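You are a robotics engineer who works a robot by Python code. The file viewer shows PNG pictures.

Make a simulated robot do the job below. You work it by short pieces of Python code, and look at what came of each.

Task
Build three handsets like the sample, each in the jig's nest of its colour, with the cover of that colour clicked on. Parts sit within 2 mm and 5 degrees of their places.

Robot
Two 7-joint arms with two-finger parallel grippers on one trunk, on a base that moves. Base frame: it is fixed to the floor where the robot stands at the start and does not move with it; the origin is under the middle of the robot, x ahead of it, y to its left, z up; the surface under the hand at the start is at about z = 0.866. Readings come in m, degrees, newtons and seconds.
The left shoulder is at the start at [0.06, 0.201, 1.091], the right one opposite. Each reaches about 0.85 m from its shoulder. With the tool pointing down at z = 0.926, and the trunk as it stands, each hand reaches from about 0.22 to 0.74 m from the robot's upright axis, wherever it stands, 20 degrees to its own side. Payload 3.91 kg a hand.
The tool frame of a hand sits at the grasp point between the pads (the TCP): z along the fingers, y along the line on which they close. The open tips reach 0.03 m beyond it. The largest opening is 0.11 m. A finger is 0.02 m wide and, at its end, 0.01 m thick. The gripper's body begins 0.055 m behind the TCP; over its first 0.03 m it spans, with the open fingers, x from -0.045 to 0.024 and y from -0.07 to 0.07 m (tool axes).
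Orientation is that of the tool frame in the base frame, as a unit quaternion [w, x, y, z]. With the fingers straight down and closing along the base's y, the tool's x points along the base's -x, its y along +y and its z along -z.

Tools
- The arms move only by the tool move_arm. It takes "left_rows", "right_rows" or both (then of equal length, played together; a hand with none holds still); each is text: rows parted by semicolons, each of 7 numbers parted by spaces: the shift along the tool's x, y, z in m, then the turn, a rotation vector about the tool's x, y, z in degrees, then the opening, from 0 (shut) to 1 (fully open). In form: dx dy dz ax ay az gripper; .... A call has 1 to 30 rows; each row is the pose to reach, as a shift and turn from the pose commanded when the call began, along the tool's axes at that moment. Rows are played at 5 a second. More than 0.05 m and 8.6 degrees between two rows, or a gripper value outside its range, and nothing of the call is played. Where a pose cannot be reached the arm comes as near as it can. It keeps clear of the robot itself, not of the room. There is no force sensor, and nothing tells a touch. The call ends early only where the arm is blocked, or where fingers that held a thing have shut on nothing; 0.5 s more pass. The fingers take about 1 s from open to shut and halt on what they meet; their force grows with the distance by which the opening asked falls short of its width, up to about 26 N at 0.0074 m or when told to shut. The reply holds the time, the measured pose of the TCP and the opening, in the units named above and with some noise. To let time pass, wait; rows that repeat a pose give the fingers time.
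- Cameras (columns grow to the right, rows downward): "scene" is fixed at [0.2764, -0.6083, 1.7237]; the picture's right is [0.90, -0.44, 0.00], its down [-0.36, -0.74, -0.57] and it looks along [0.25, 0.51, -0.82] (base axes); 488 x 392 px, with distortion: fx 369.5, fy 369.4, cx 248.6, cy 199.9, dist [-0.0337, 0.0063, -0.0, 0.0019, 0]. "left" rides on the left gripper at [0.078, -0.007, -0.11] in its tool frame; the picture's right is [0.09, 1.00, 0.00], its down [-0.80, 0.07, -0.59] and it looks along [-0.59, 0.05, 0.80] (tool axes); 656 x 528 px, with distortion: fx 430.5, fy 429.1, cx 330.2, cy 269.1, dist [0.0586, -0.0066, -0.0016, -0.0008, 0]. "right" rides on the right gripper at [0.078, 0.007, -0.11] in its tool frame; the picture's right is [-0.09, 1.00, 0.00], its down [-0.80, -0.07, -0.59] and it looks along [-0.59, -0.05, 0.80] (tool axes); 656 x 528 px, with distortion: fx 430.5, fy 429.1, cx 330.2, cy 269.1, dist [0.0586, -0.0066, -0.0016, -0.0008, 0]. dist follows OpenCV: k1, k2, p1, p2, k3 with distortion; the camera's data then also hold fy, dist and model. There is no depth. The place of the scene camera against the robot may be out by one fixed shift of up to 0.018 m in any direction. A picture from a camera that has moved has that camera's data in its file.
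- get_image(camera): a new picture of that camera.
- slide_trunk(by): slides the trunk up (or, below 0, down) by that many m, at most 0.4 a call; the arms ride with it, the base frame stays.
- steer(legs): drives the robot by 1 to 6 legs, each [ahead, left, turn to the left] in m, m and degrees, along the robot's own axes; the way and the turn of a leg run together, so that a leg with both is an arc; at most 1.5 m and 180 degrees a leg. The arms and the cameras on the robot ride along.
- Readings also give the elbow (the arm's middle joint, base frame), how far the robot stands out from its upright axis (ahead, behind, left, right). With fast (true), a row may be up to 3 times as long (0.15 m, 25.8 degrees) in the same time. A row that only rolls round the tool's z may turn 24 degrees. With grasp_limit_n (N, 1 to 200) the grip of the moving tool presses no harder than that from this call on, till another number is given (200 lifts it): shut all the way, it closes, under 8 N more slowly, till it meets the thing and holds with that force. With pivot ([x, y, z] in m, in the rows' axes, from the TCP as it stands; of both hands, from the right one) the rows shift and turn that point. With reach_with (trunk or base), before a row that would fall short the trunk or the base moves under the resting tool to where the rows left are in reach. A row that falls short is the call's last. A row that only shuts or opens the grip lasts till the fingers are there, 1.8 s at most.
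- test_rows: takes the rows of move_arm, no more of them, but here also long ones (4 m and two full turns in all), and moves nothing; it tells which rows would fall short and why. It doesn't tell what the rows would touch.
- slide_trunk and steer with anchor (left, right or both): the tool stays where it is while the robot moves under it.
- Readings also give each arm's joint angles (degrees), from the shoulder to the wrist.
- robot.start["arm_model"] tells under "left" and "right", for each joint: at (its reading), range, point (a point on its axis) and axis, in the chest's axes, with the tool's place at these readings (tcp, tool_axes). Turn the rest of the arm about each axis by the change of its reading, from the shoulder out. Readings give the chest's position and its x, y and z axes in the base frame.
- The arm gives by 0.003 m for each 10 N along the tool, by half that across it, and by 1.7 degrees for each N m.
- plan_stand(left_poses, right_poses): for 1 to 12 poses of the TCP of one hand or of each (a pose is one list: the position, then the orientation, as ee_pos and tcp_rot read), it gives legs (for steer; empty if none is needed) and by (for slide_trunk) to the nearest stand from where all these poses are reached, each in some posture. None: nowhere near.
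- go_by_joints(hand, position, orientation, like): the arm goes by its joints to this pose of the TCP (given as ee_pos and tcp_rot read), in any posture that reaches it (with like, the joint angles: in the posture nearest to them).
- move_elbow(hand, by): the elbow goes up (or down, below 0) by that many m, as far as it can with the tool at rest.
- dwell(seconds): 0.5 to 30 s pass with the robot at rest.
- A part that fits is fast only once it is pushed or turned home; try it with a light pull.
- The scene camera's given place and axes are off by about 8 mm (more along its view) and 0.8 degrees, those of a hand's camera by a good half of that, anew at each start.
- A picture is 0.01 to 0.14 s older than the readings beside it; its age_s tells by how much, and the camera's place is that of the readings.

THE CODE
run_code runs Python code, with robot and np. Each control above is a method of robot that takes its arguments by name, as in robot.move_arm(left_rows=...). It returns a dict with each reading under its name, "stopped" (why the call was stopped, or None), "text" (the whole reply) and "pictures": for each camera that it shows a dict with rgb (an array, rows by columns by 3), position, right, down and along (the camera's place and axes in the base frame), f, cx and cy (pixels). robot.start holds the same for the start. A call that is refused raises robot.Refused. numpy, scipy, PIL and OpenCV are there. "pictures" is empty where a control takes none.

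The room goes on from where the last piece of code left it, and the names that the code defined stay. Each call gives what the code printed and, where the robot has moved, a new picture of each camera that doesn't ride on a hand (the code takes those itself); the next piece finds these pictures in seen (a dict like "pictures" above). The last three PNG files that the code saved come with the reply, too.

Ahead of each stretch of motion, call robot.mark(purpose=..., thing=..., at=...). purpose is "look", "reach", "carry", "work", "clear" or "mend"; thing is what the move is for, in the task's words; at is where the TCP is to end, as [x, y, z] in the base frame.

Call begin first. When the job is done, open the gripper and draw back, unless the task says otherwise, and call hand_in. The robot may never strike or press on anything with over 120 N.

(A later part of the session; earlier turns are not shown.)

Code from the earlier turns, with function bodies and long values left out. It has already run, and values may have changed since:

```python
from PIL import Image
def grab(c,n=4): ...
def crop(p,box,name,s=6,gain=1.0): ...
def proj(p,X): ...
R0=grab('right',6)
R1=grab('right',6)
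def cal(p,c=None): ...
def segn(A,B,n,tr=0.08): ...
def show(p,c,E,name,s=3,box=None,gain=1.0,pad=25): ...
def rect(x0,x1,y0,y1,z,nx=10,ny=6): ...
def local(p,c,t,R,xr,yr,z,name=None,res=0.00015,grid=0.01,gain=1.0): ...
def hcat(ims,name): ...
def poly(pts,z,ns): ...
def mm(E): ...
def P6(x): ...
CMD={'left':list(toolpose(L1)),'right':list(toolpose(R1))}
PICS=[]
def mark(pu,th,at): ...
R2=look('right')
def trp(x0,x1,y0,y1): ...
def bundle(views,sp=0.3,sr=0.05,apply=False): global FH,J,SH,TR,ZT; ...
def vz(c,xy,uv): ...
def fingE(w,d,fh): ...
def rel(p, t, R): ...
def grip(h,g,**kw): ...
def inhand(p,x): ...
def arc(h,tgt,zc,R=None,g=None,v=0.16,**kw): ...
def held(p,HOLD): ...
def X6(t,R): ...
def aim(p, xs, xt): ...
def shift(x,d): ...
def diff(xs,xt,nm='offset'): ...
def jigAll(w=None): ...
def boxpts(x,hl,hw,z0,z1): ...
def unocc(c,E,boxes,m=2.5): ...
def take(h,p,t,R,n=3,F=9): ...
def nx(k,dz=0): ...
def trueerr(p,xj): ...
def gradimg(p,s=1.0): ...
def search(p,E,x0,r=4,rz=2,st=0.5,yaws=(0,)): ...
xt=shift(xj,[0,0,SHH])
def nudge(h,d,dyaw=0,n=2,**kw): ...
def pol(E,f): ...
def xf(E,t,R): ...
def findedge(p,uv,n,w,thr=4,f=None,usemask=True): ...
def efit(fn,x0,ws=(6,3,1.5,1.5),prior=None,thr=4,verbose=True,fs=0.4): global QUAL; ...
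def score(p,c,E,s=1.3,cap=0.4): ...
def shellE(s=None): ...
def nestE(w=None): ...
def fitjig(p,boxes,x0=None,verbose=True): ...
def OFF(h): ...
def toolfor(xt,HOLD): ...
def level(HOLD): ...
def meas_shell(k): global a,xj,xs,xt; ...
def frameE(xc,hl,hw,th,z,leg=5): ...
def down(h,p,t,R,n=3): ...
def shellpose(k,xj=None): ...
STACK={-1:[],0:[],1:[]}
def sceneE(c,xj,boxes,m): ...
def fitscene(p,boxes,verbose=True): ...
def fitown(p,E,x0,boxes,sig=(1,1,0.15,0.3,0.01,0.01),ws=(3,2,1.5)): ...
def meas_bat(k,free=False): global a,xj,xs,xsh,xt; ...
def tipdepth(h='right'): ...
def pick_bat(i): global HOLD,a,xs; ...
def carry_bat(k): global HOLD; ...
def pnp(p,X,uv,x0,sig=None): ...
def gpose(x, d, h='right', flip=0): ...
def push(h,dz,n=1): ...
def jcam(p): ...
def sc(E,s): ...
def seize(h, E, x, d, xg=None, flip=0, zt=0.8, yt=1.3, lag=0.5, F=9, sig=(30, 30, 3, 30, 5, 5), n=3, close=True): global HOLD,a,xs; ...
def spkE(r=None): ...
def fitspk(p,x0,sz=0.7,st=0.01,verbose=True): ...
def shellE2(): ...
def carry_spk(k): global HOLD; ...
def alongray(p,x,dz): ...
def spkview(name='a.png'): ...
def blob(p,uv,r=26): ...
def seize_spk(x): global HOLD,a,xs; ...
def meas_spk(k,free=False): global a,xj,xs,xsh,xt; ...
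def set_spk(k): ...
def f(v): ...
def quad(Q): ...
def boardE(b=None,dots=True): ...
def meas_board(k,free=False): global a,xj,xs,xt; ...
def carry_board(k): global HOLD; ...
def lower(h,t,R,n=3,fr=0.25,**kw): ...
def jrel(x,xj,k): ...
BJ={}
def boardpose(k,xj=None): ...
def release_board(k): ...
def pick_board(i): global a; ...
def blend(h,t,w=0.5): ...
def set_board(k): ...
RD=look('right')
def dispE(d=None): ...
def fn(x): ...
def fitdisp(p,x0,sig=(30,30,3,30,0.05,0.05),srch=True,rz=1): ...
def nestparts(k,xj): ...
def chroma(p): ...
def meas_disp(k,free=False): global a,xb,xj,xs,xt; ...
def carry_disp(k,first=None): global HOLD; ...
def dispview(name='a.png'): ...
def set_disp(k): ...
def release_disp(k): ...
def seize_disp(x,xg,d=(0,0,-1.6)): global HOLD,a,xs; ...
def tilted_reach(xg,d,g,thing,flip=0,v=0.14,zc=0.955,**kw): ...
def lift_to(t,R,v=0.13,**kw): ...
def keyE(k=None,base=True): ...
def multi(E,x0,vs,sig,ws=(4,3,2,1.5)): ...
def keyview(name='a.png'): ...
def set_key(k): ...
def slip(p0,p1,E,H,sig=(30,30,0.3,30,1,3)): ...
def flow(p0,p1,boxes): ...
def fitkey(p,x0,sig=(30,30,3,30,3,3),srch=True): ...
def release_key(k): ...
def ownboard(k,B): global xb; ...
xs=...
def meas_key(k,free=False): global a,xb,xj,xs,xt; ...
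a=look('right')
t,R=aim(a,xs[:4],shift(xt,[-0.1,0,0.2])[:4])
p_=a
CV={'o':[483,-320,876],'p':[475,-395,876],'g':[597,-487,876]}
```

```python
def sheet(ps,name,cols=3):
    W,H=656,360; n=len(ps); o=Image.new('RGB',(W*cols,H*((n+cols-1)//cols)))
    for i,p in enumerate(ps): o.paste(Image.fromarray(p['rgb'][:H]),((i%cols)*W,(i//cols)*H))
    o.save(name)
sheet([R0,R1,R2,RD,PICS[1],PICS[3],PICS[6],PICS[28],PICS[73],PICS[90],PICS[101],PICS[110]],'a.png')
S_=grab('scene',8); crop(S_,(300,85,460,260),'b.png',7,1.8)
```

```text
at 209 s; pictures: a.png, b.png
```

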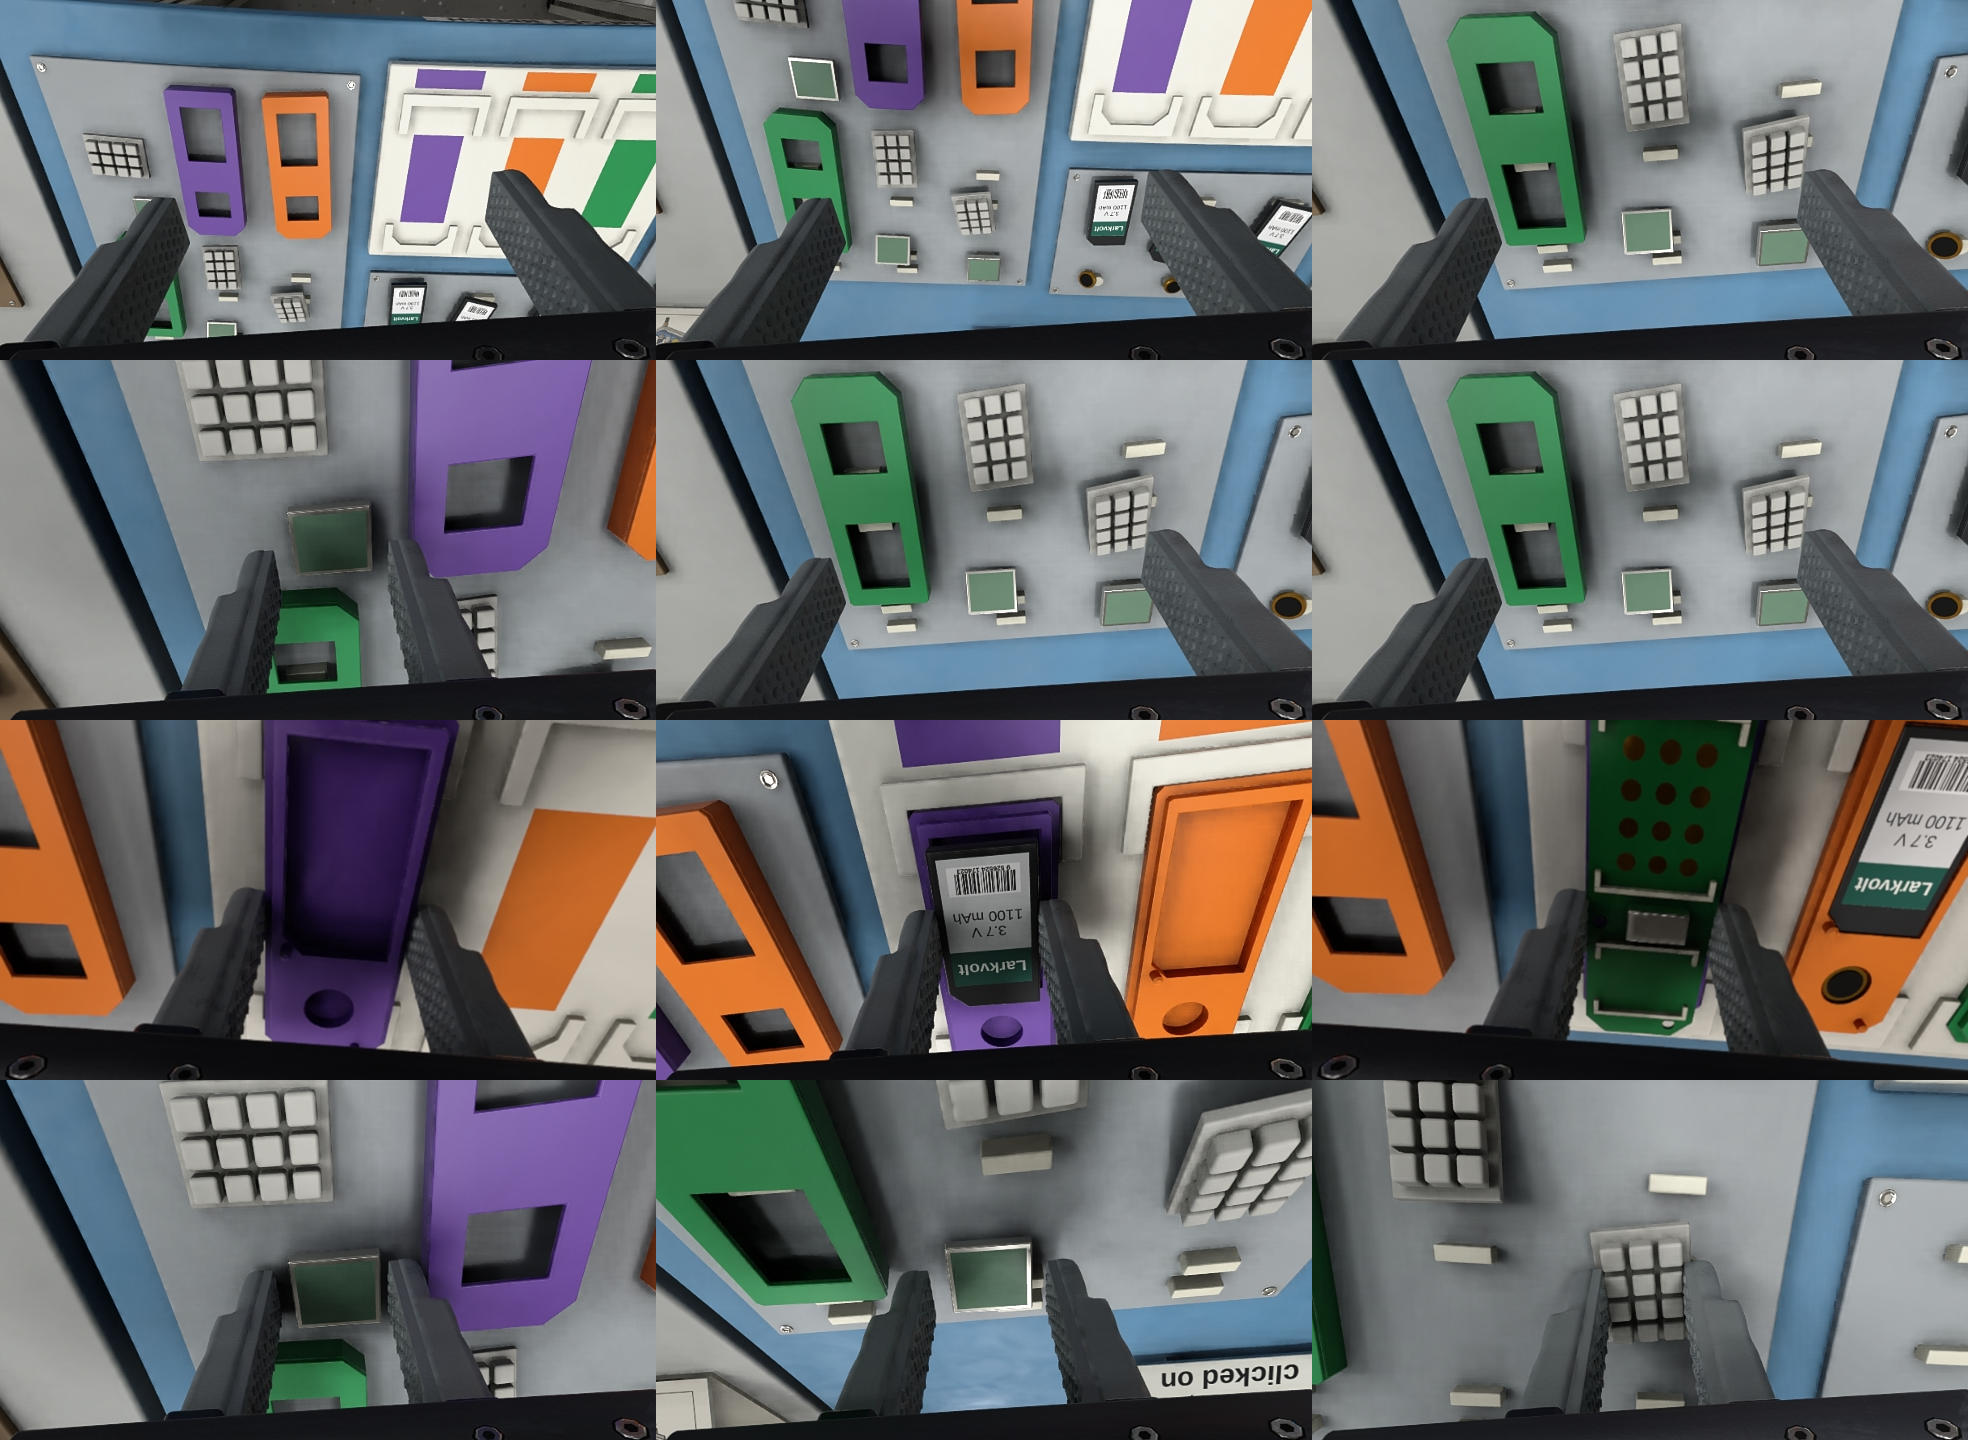

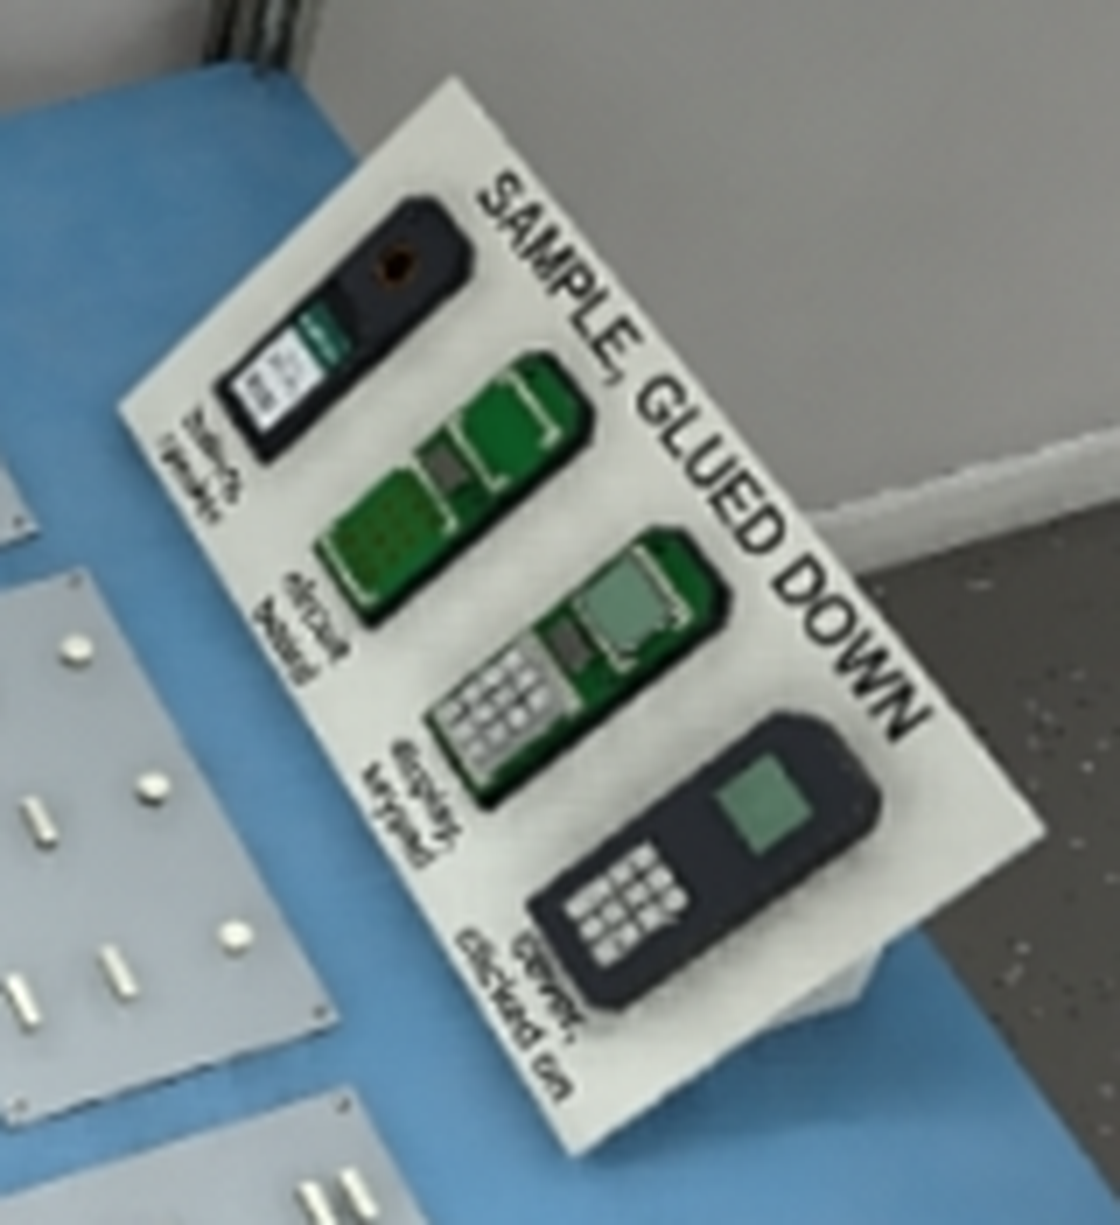

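```python
for q in (R0,R1,R2,RD): print(q.get('h'),q.get('w'))
Co=np.array([483,-320,876,-4.]); Cp=np.array([475,-395,876,-8.]); Cg=np.array([597,-487,876,171.5])
def cv_(p,x,z=0,res=0.00015,gain=1.2): return local(p,cal(p),*P6(x),(-0.072,0.072),(-0.034,0.034),z,res=res,grid=0.01,gain=gain)
hcat([cv_(PICS[130],Co),cv_(PICS[73],Co),cv_(R0,Co),cv_(R0,Cp)],'a.png')
hcat([cv_(PICS[90],Cp),cv_(PICS[3],Cg),cv_(PICS[114],Cg),cv_(PICS[101],Cg)],'b.png')
```

```text
right 0.11
right 0.11
right 0.11
right 0.0392
at 209 s; pictures: a.png, b.png
```

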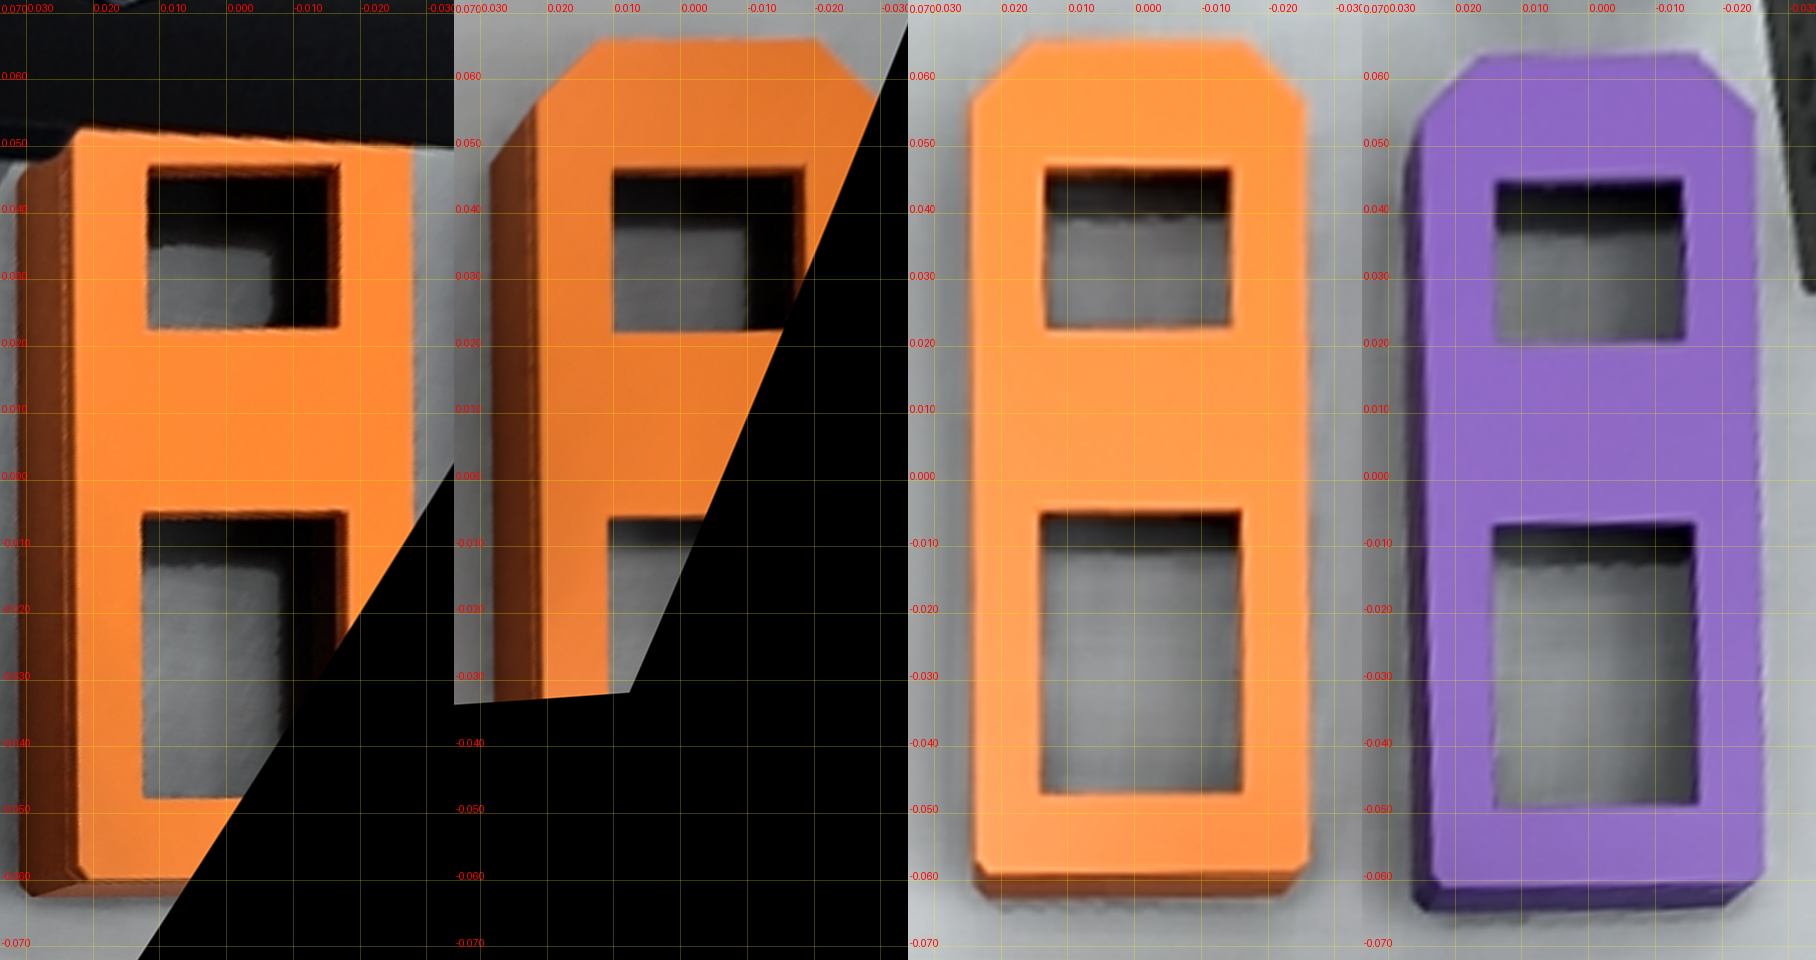

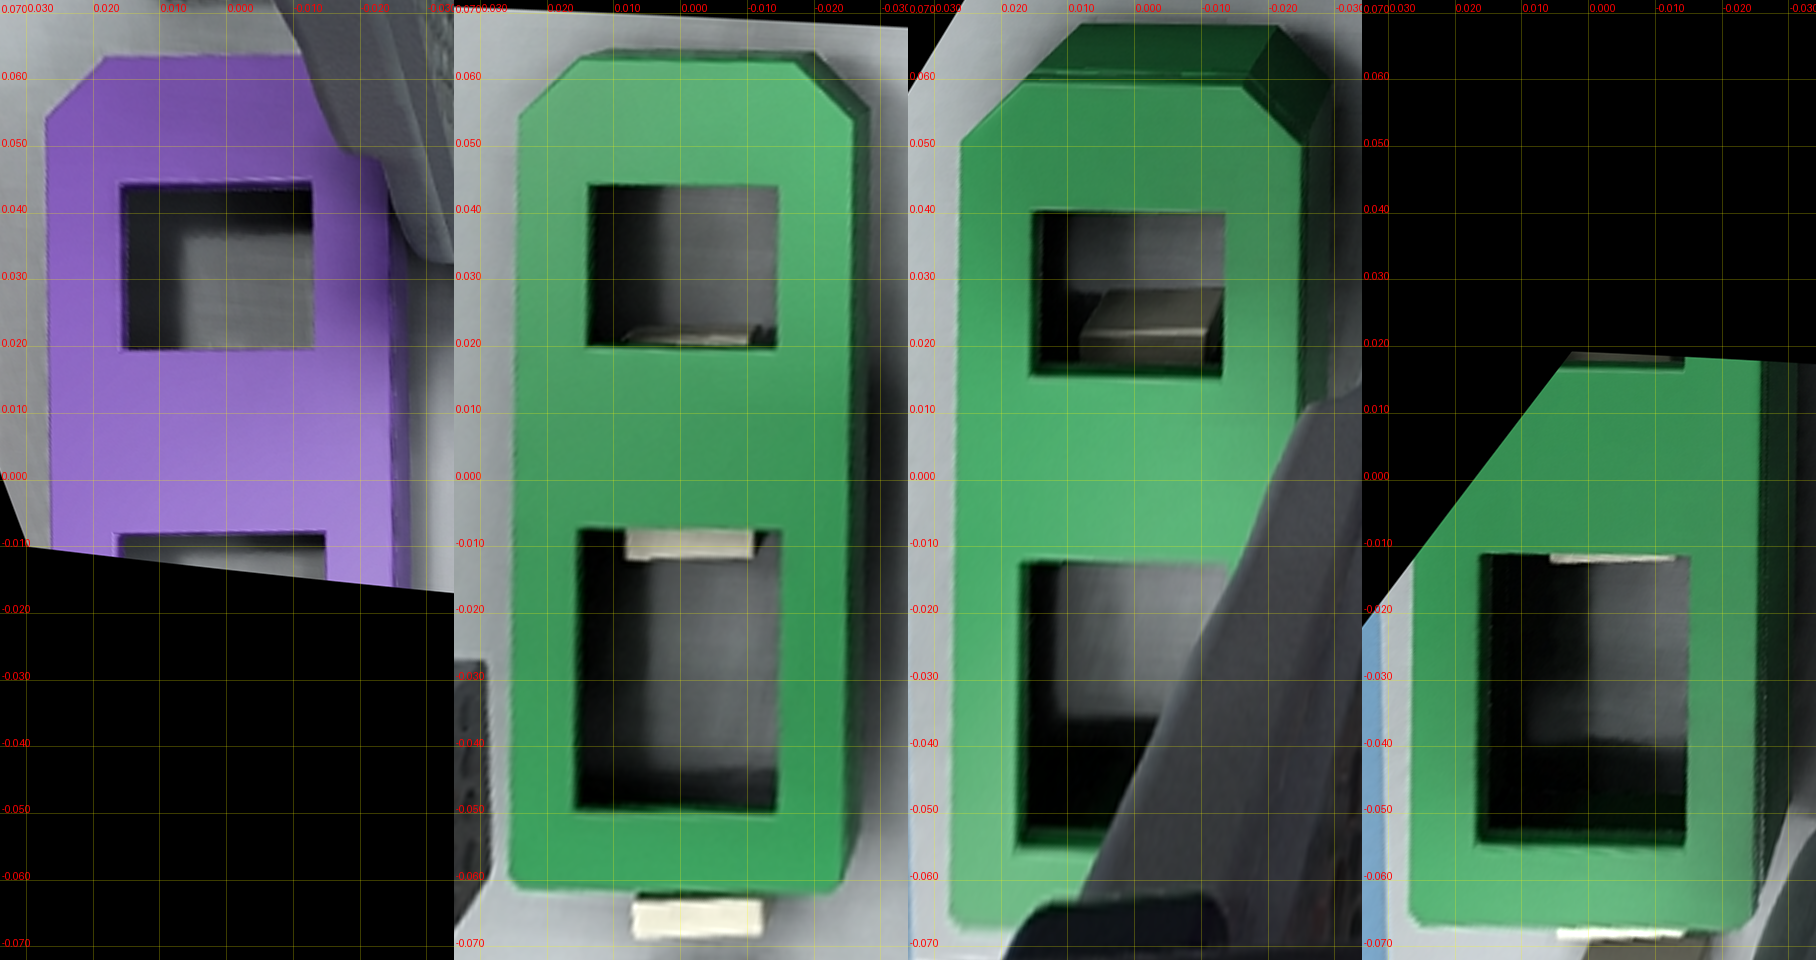

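```python
CD=np.array([62,25,9,2,-28.65,21,15,31.38,12,14,13.0])
def covpoly(d):
    l,w,cb,cs=d[:4]; return [(-l+cs,-w),(l-cb,-w),(l,-w+cb),(l,w-cb),(l-cb,w),(-l+cs,w),(-l,w-cs),(-l,-w+cs)]
CN=[30,4,12,4,30,0,16,0]
def covtop(d=None):
    d=CD if d is None else d
    return mm(pol(np.vstack([poly(covpoly(d),0,CN),rect(d[4]-d[5],d[4]+d[5],-d[6],d[6],0,16,12),rect(d[7]-d[8],d[7]+d[8],-d[9],d[9],0,10,12)]),0))
def covfaces(p,x):
    t,R=P6(x); c=R.T@(cal(p)['position']-t)*1e3; P=np.array(covpoly(CD)); ns=[]
    for i in range(8):
        e=P[(i+1)%8]-P[i]; n=np.array([e[1],-e[0]])/np.linalg.norm(e); ns.append(CN[i] if n@(c[:2]-P[i])>25 else 0)
    return ns
def covE(ns,d=None):
    d=CD if d is None else d
    return np.vstack([covtop(d)]+([mm(pol(poly(covpoly(d),-d[10],ns),0))] if any(ns) else []))
Co=np.array([485.5,-321,877,-4,0,0.]); Cp=np.array([476,-395,877,-7.5,0,0]); Cg=np.array([597,-487,879.5,171,0,0])
VS={'o':(Co,[R0,R1,PICS[6],PICS[28],PICS[73],PICS[114],PICS[128],PICS[130]]),'p':(Cp,[R0,R1,RD,PICS[90],PICS[114],PICS[125]]),'g':(Cg,[R1,R2,RD,PICS[3],PICS[101],PICS[114],PICS[125]])}
RES={}
for n,(x0,vs) in VS.items():
    cs=[cal(p) for p in vs]; nss=[covfaces(p,x0) for p in vs]
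    d0=np.concatenate([search(p,covtop(),x0,r=3.5,rz=0,st=0.5)[:3]-x0[:3] for p in vs]); m=len(d0)
    def fn(x): return [(p,c,xf(covE(ns,x[6+m:]),*P6(np.r_[x[:3]+x[6+3*i:9+3*i],x[3:6]]))) for i,(p,c,ns) in enumerate(zip(vs,cs,nss))]
    x,sd=efit(fn,np.r_[x0,d0,CD],(5,4,3,2,1.5),lambda x:np.r_[x[6:6+m]/2.5,(x[:6]-x0)/20,(x[6+m:]-CD)/3]); print(n,x[:6].round(2),'\n',x[6:6+m].reshape(-1,3).round(1).tolist(),'\n',x[6+m:].round(2),sd[6+m:].round(2)); RES[n]=(x,fn(x))
for j,(n,i) in enumerate((('o',7),('p',3),('g',5))):
    p,c,E=RES[n][1][i]; show(p,c,E,'abc'[j]+'.png')
```

```text
n [212, 107, 120, 162, 119, 28, 176, 148] inl 1068 med [0.11, 0.1, 0.09, 0.09, 0.11, 0.13, 0.09, 0.09] o [ 484.28 -321.25  879.25   -3.67   -0.16    0.08] 
 [[0.7, 0.6, 0.0], [0.3, 0.4, -0.7], [-0.6, -0.3, 0.4], [-0.4, 0.6, -0.0], [0.1, -0.7, 0.4], [1.2, -1.0, 0.3], [-1.6, -0.8, -0.3], [0.2, 1.1, -0.1]] 
 [ 61.8   24.77   8.81   2.   -28.96  21.1   15.18  31.    12.08  14.12  14.64] [0.47 0.2  0.2  3.   0.24 0.17 0.13 0.25 0.11 0.12 0.19]
n [240, 109, 109, 113, 44, 58] inl 640 med [0.13, 0.15, 0.12, 0.13, 0.16, 0.16] p [ 474.79 -395.53  879.14   -7.26    0.03    0.01] 
 [[0.4, 0.8, 0.1], [0.2, 0.6, -0.6], [-0.3, -0.9, -0.5], [-0.5, 0.1, 0.8], [0.7, -0.7, 0.8], [-0.5, 0.1, -0.6]] 
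 [ 61.69  24.81   8.9    1.99 -28.89  21.16  15.26  30.82  12.28  14.06  15.37] [0.53 0.22 0.19 3.   0.29 0.22 0.16 0.29 0.12 0.13 0.5 ]
n [151, 230, 65, 230, 130, 144, 82] inl 1006 med [0.1, 0.13, 0.09, 0.13, 0.14, 0.12, 0.15] g [ 595.98 -485.78  879.12  170.76   -0.27    0.06] 
 [[-0.1, 1.0, -0.2], [-0.4, -0.3, -0.2], [-0.4, -1.0, -0.7], [-0.4, -0.3, -0.2], [1.0, 1.1, 1.0], [1.0, -0.8, 0.4], [-0.7, 0.3, -0.2]] 
 [ 61.57  24.82   8.58   2.   -28.79  20.97  15.23  31.07  12.14  14.15  14.84] [0.65 0.26 0.14 3.   0.32 0.24 0.17 0.35 0.14 0.16 0.24]
at 209 s; pictures: a.png, b.png, c.png
```

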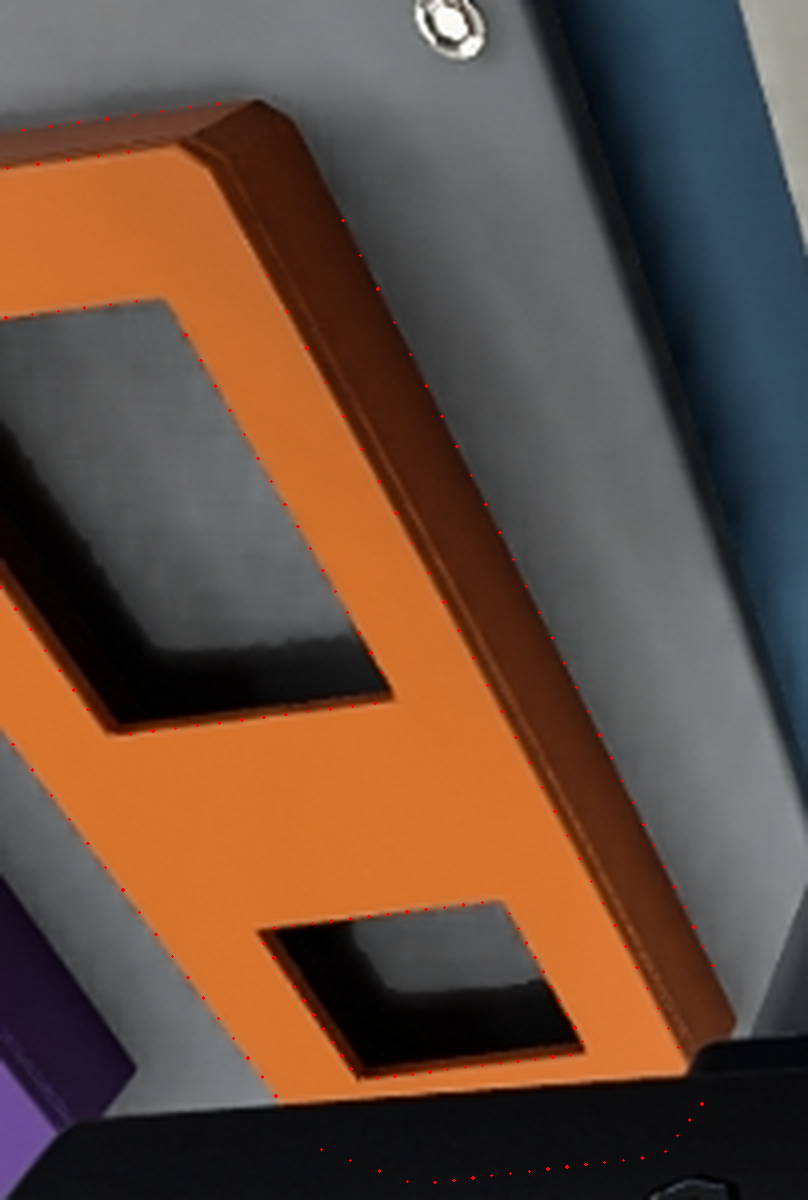

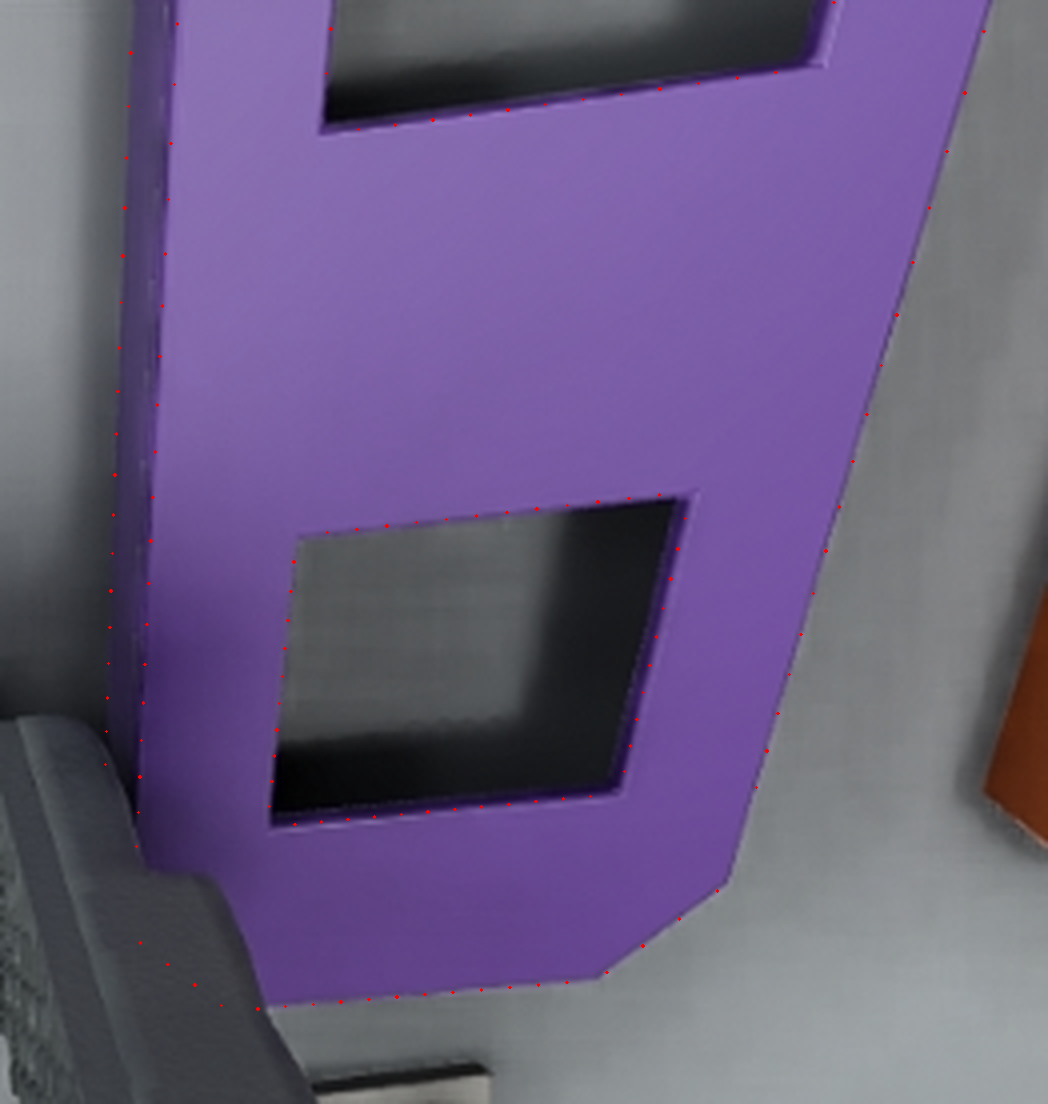

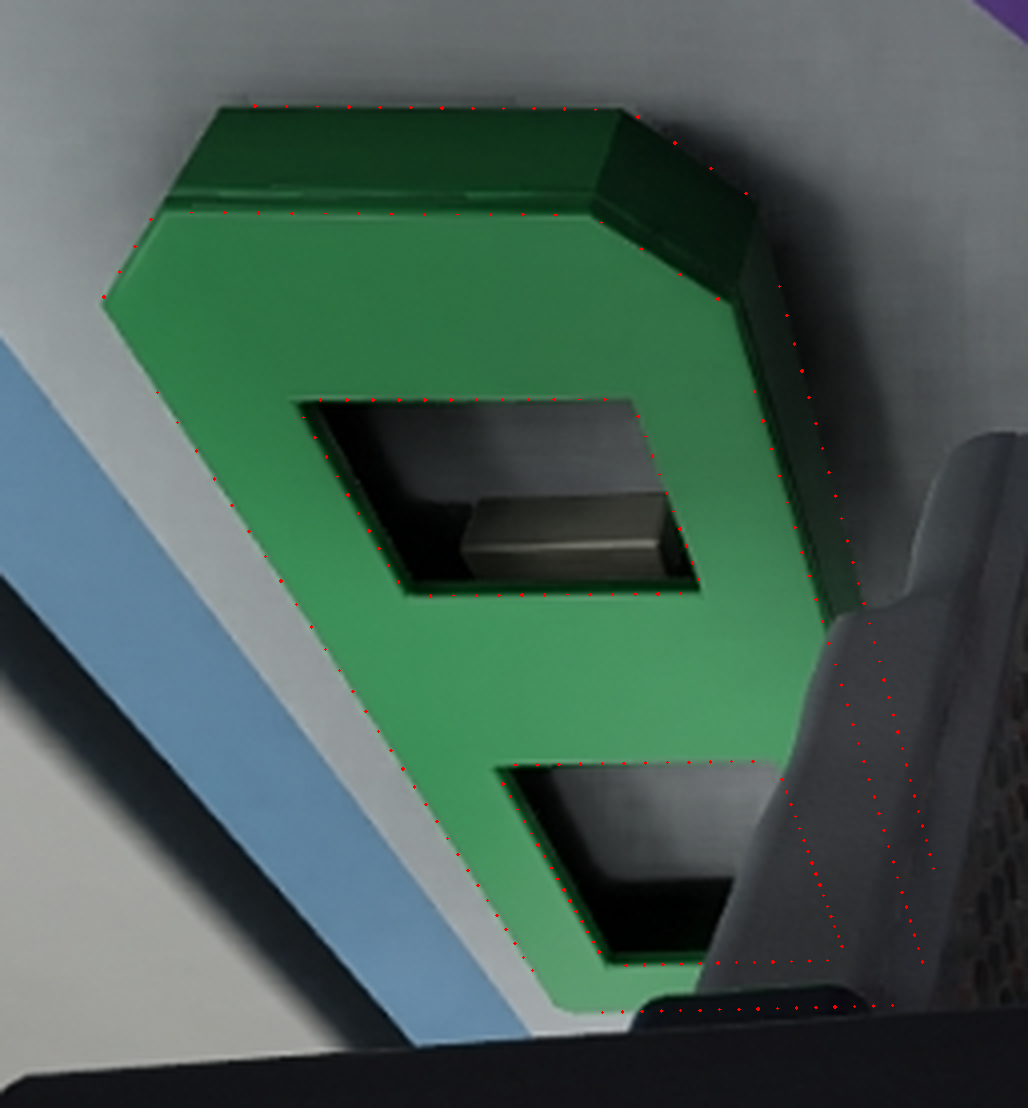

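```python
CD=np.array([62,24.93,8.85,2,-29.0,21.17,15.28,31.1,12.2,14.18,14.8]); COVE=covtop()
Co,Cp,Cg=[np.r_[RES[n][0][:2],878.4,RES[n][0][3],0,0] for n in 'opg']
def sv(p,k,z,res=0.00012,gain=1.5,xr=(-0.07,0.055)):
    return local(p,cal(p),*P6(shift(p['xj'],[0,80*k,0])),xr,(-0.03,0.03),z/1e3,res=res,grid=0.005,gain=gain)
hcat([sv(PICS[124],0,8.1),sv(PICS[130],0,8.1),sv(PICS[130],0,4.2)],'a.png')
hcat([sv(PICS[130],-1,8.1),sv(PICS[124],-1,8.1),sv(PICS[113],1,8.1),sv(PICS[124],1,8.1)],'b.png')
```

```text
at 209 s; pictures: a.png, b.png
```

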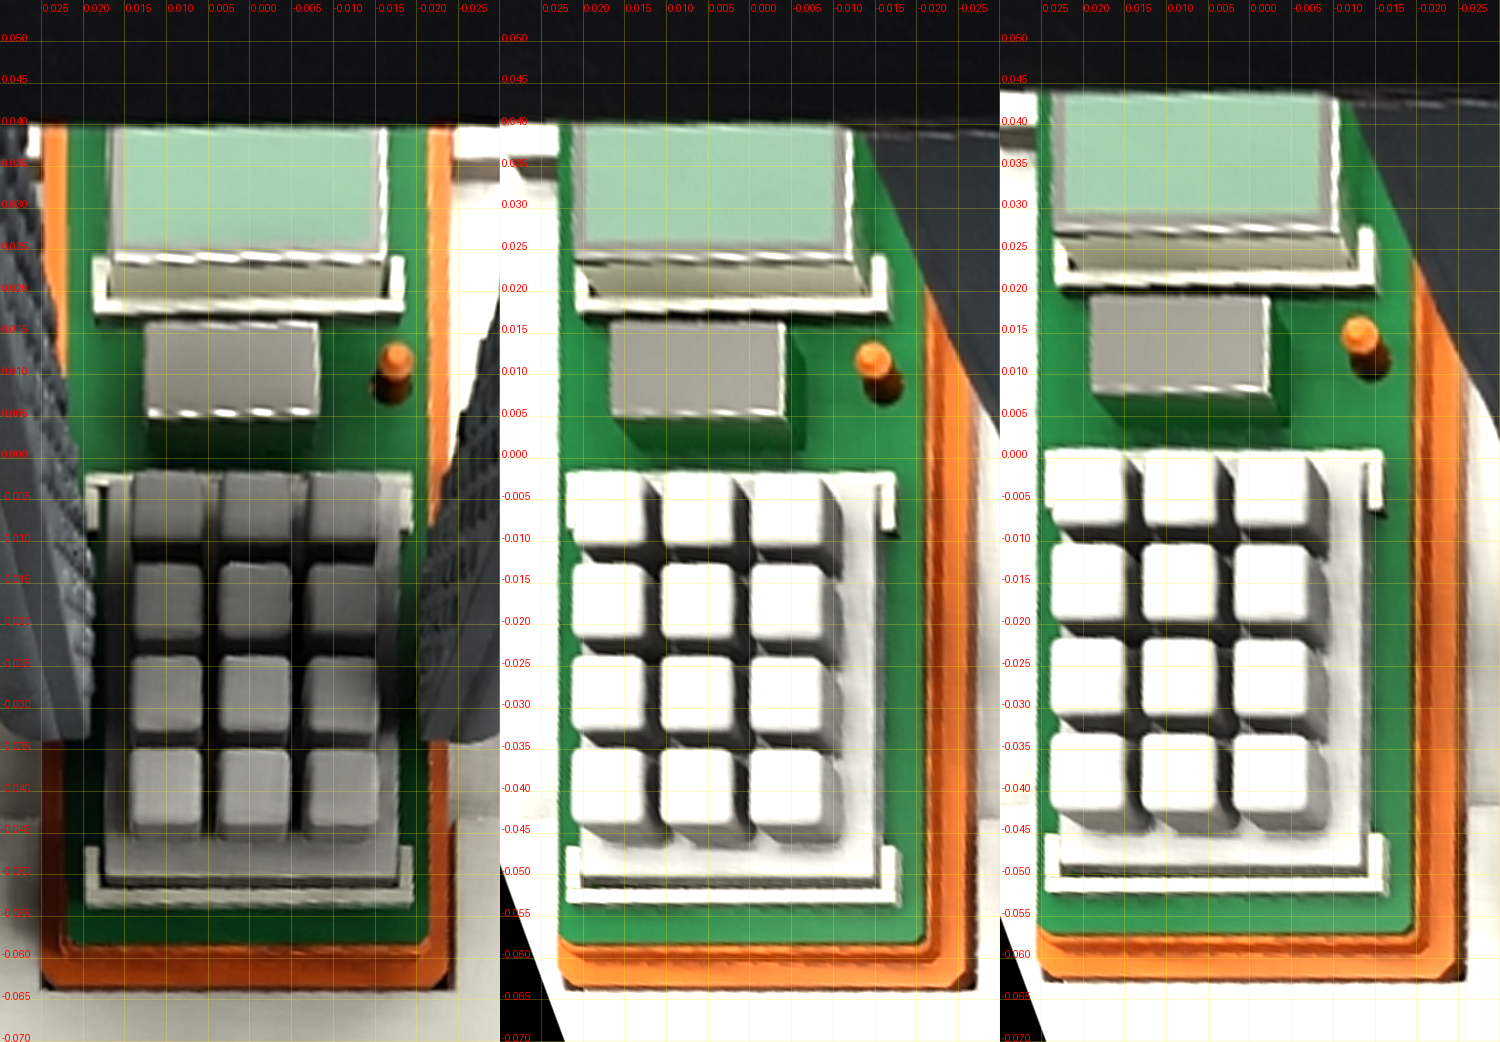

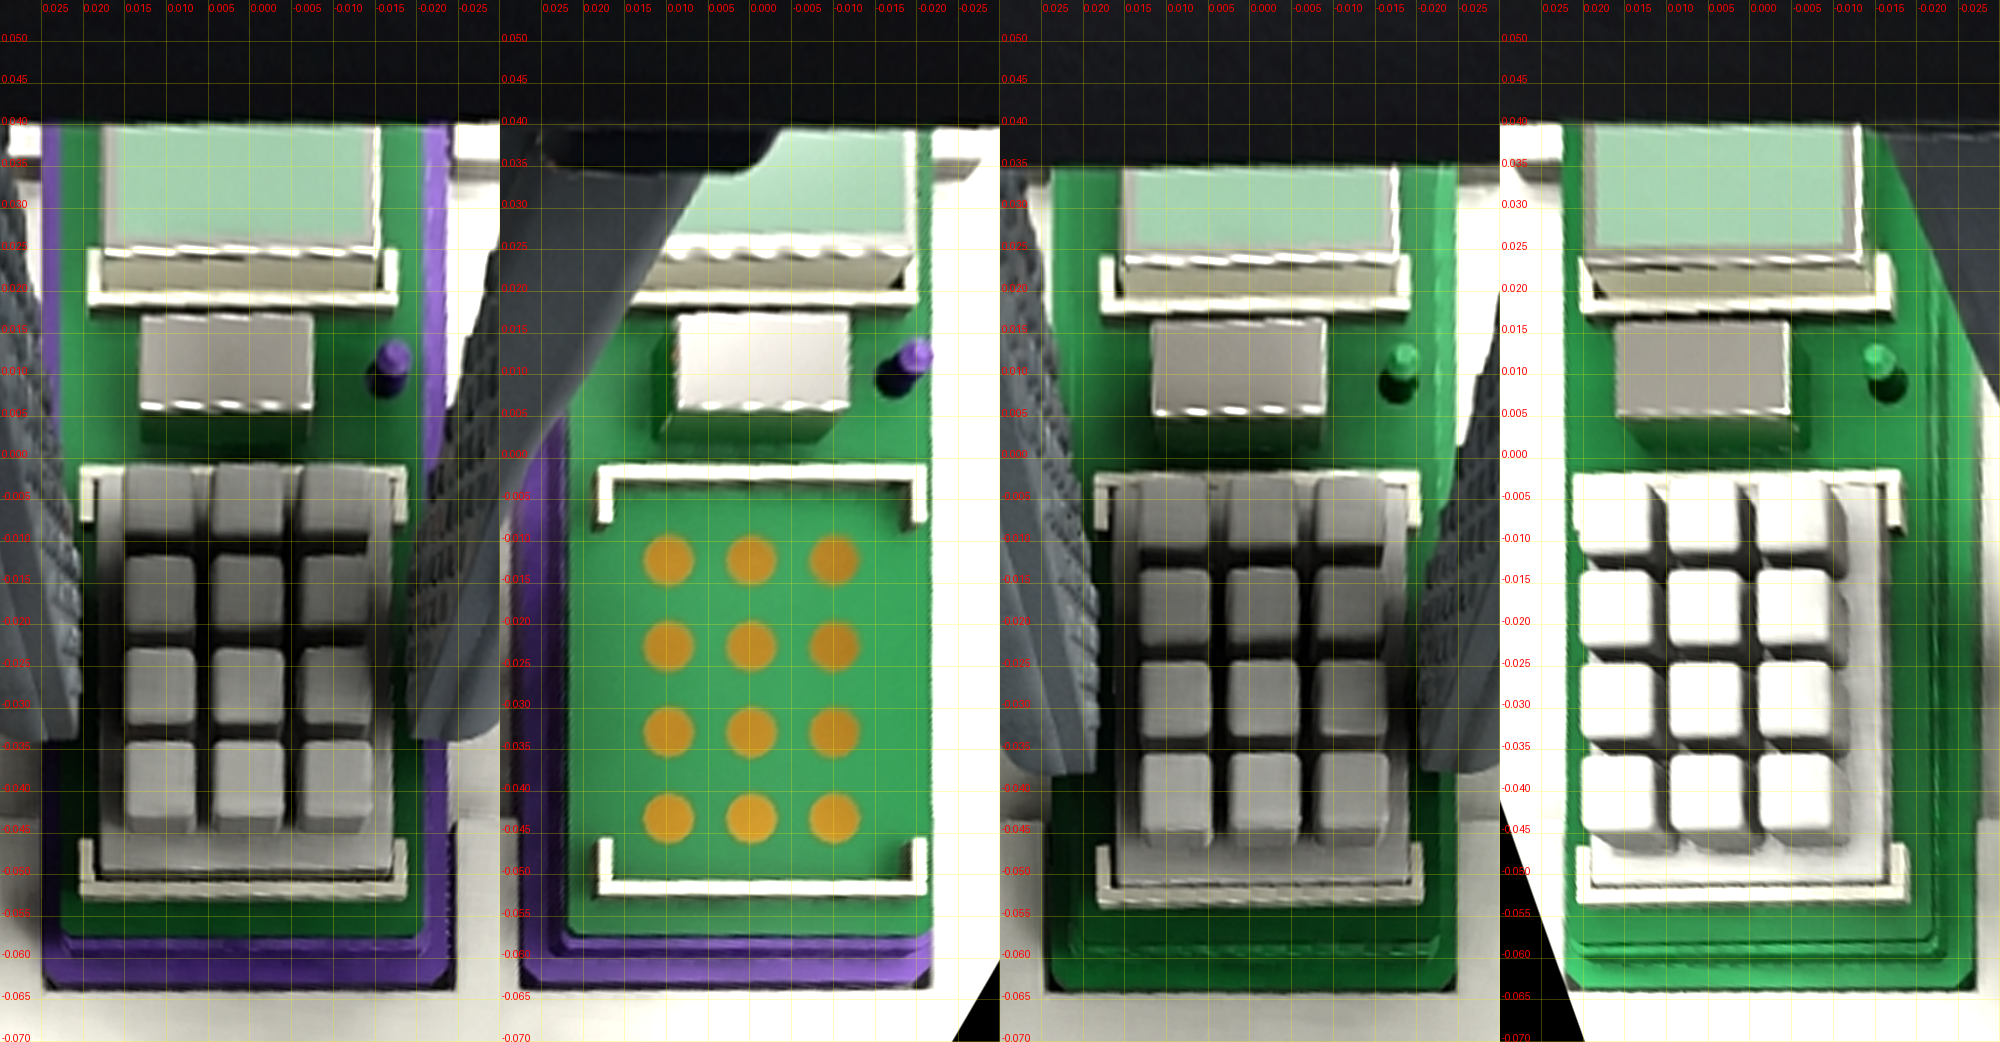

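```python
def flangeE(zf=4.2,w=24.93,l=62.0,sides=(1,1)):
    E=[segn((-l,w-3,zf),(-l,-w+3,zf),20)]
    if sides[0]: E.append(segn((-l+1,-w,zf),(l-9,-w,zf),60,0.02))
    if sides[1]: E.append(segn((l-9,w,zf),(-l+1,w,zf),60,0.02))
    return mm(pol(np.vstack(E),0))
SJ={}
for j,(k,vs) in enumerate({0:[(124,(1,1)),(130,(1,0))],-1:[(130,(1,1)),(124,(0,1))],1:[(113,(1,1)),(124,(1,0))]}.items()):
    def fn(x):
        o=[]
        for i,s in vs:
            p=PICS[i]; y=shift(p['xj'],[x[0],80*k+x[1],0]); y[3]+=x[2]; o.append((p,cal(p),xf(flangeE(x[3],x[4],sides=s),*P6(y))))
        return o
    x0=np.r_[BJ[k]*[1,0.8,1]+[0.2,0,0],4.2,24.93]; x,sd=efit(fn,x0,(2,1.5,1.2),lambda x:(x-x0)/[1,1,1,1,0.5]); print(k,x.round(2),sd.round(2),'board',BJ[k].round(2)); SJ[k]=x[:3]
    ims=[]
    for p,c,E in fn(x): show(p,c,E,'t.png',gain=1.5,pad=8); ims.append(Image.open('t.png').copy())
    hcat(ims,'abc'[j]+'.png')
import os; os.remove('t.png')
```

```text
n [61, 45] inl 105 med [0.13, 0.1] 0 [-0.93  0.46 -0.2   4.17 25.12] [0.08 0.09 0.11 0.22 0.06] board [-0.67  0.31 -0.06]
n [57, 41] inl 98 med [0.14, 0.11] -1 [ 0.27  0.67  0.09  4.25 25.09] [0.09 0.1  0.12 0.25 0.06] board [0.19 1.01 0.04]
n [54, 41] inl 88 med [0.11, 0.14] 1 [-0.87 -0.55  0.1   3.64 25.1 ] [0.09 0.11 0.12 0.27 0.07] board [-0.64 -0.68  0.35]
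at 209 s; pictures: a.png, b.png, c.png
```

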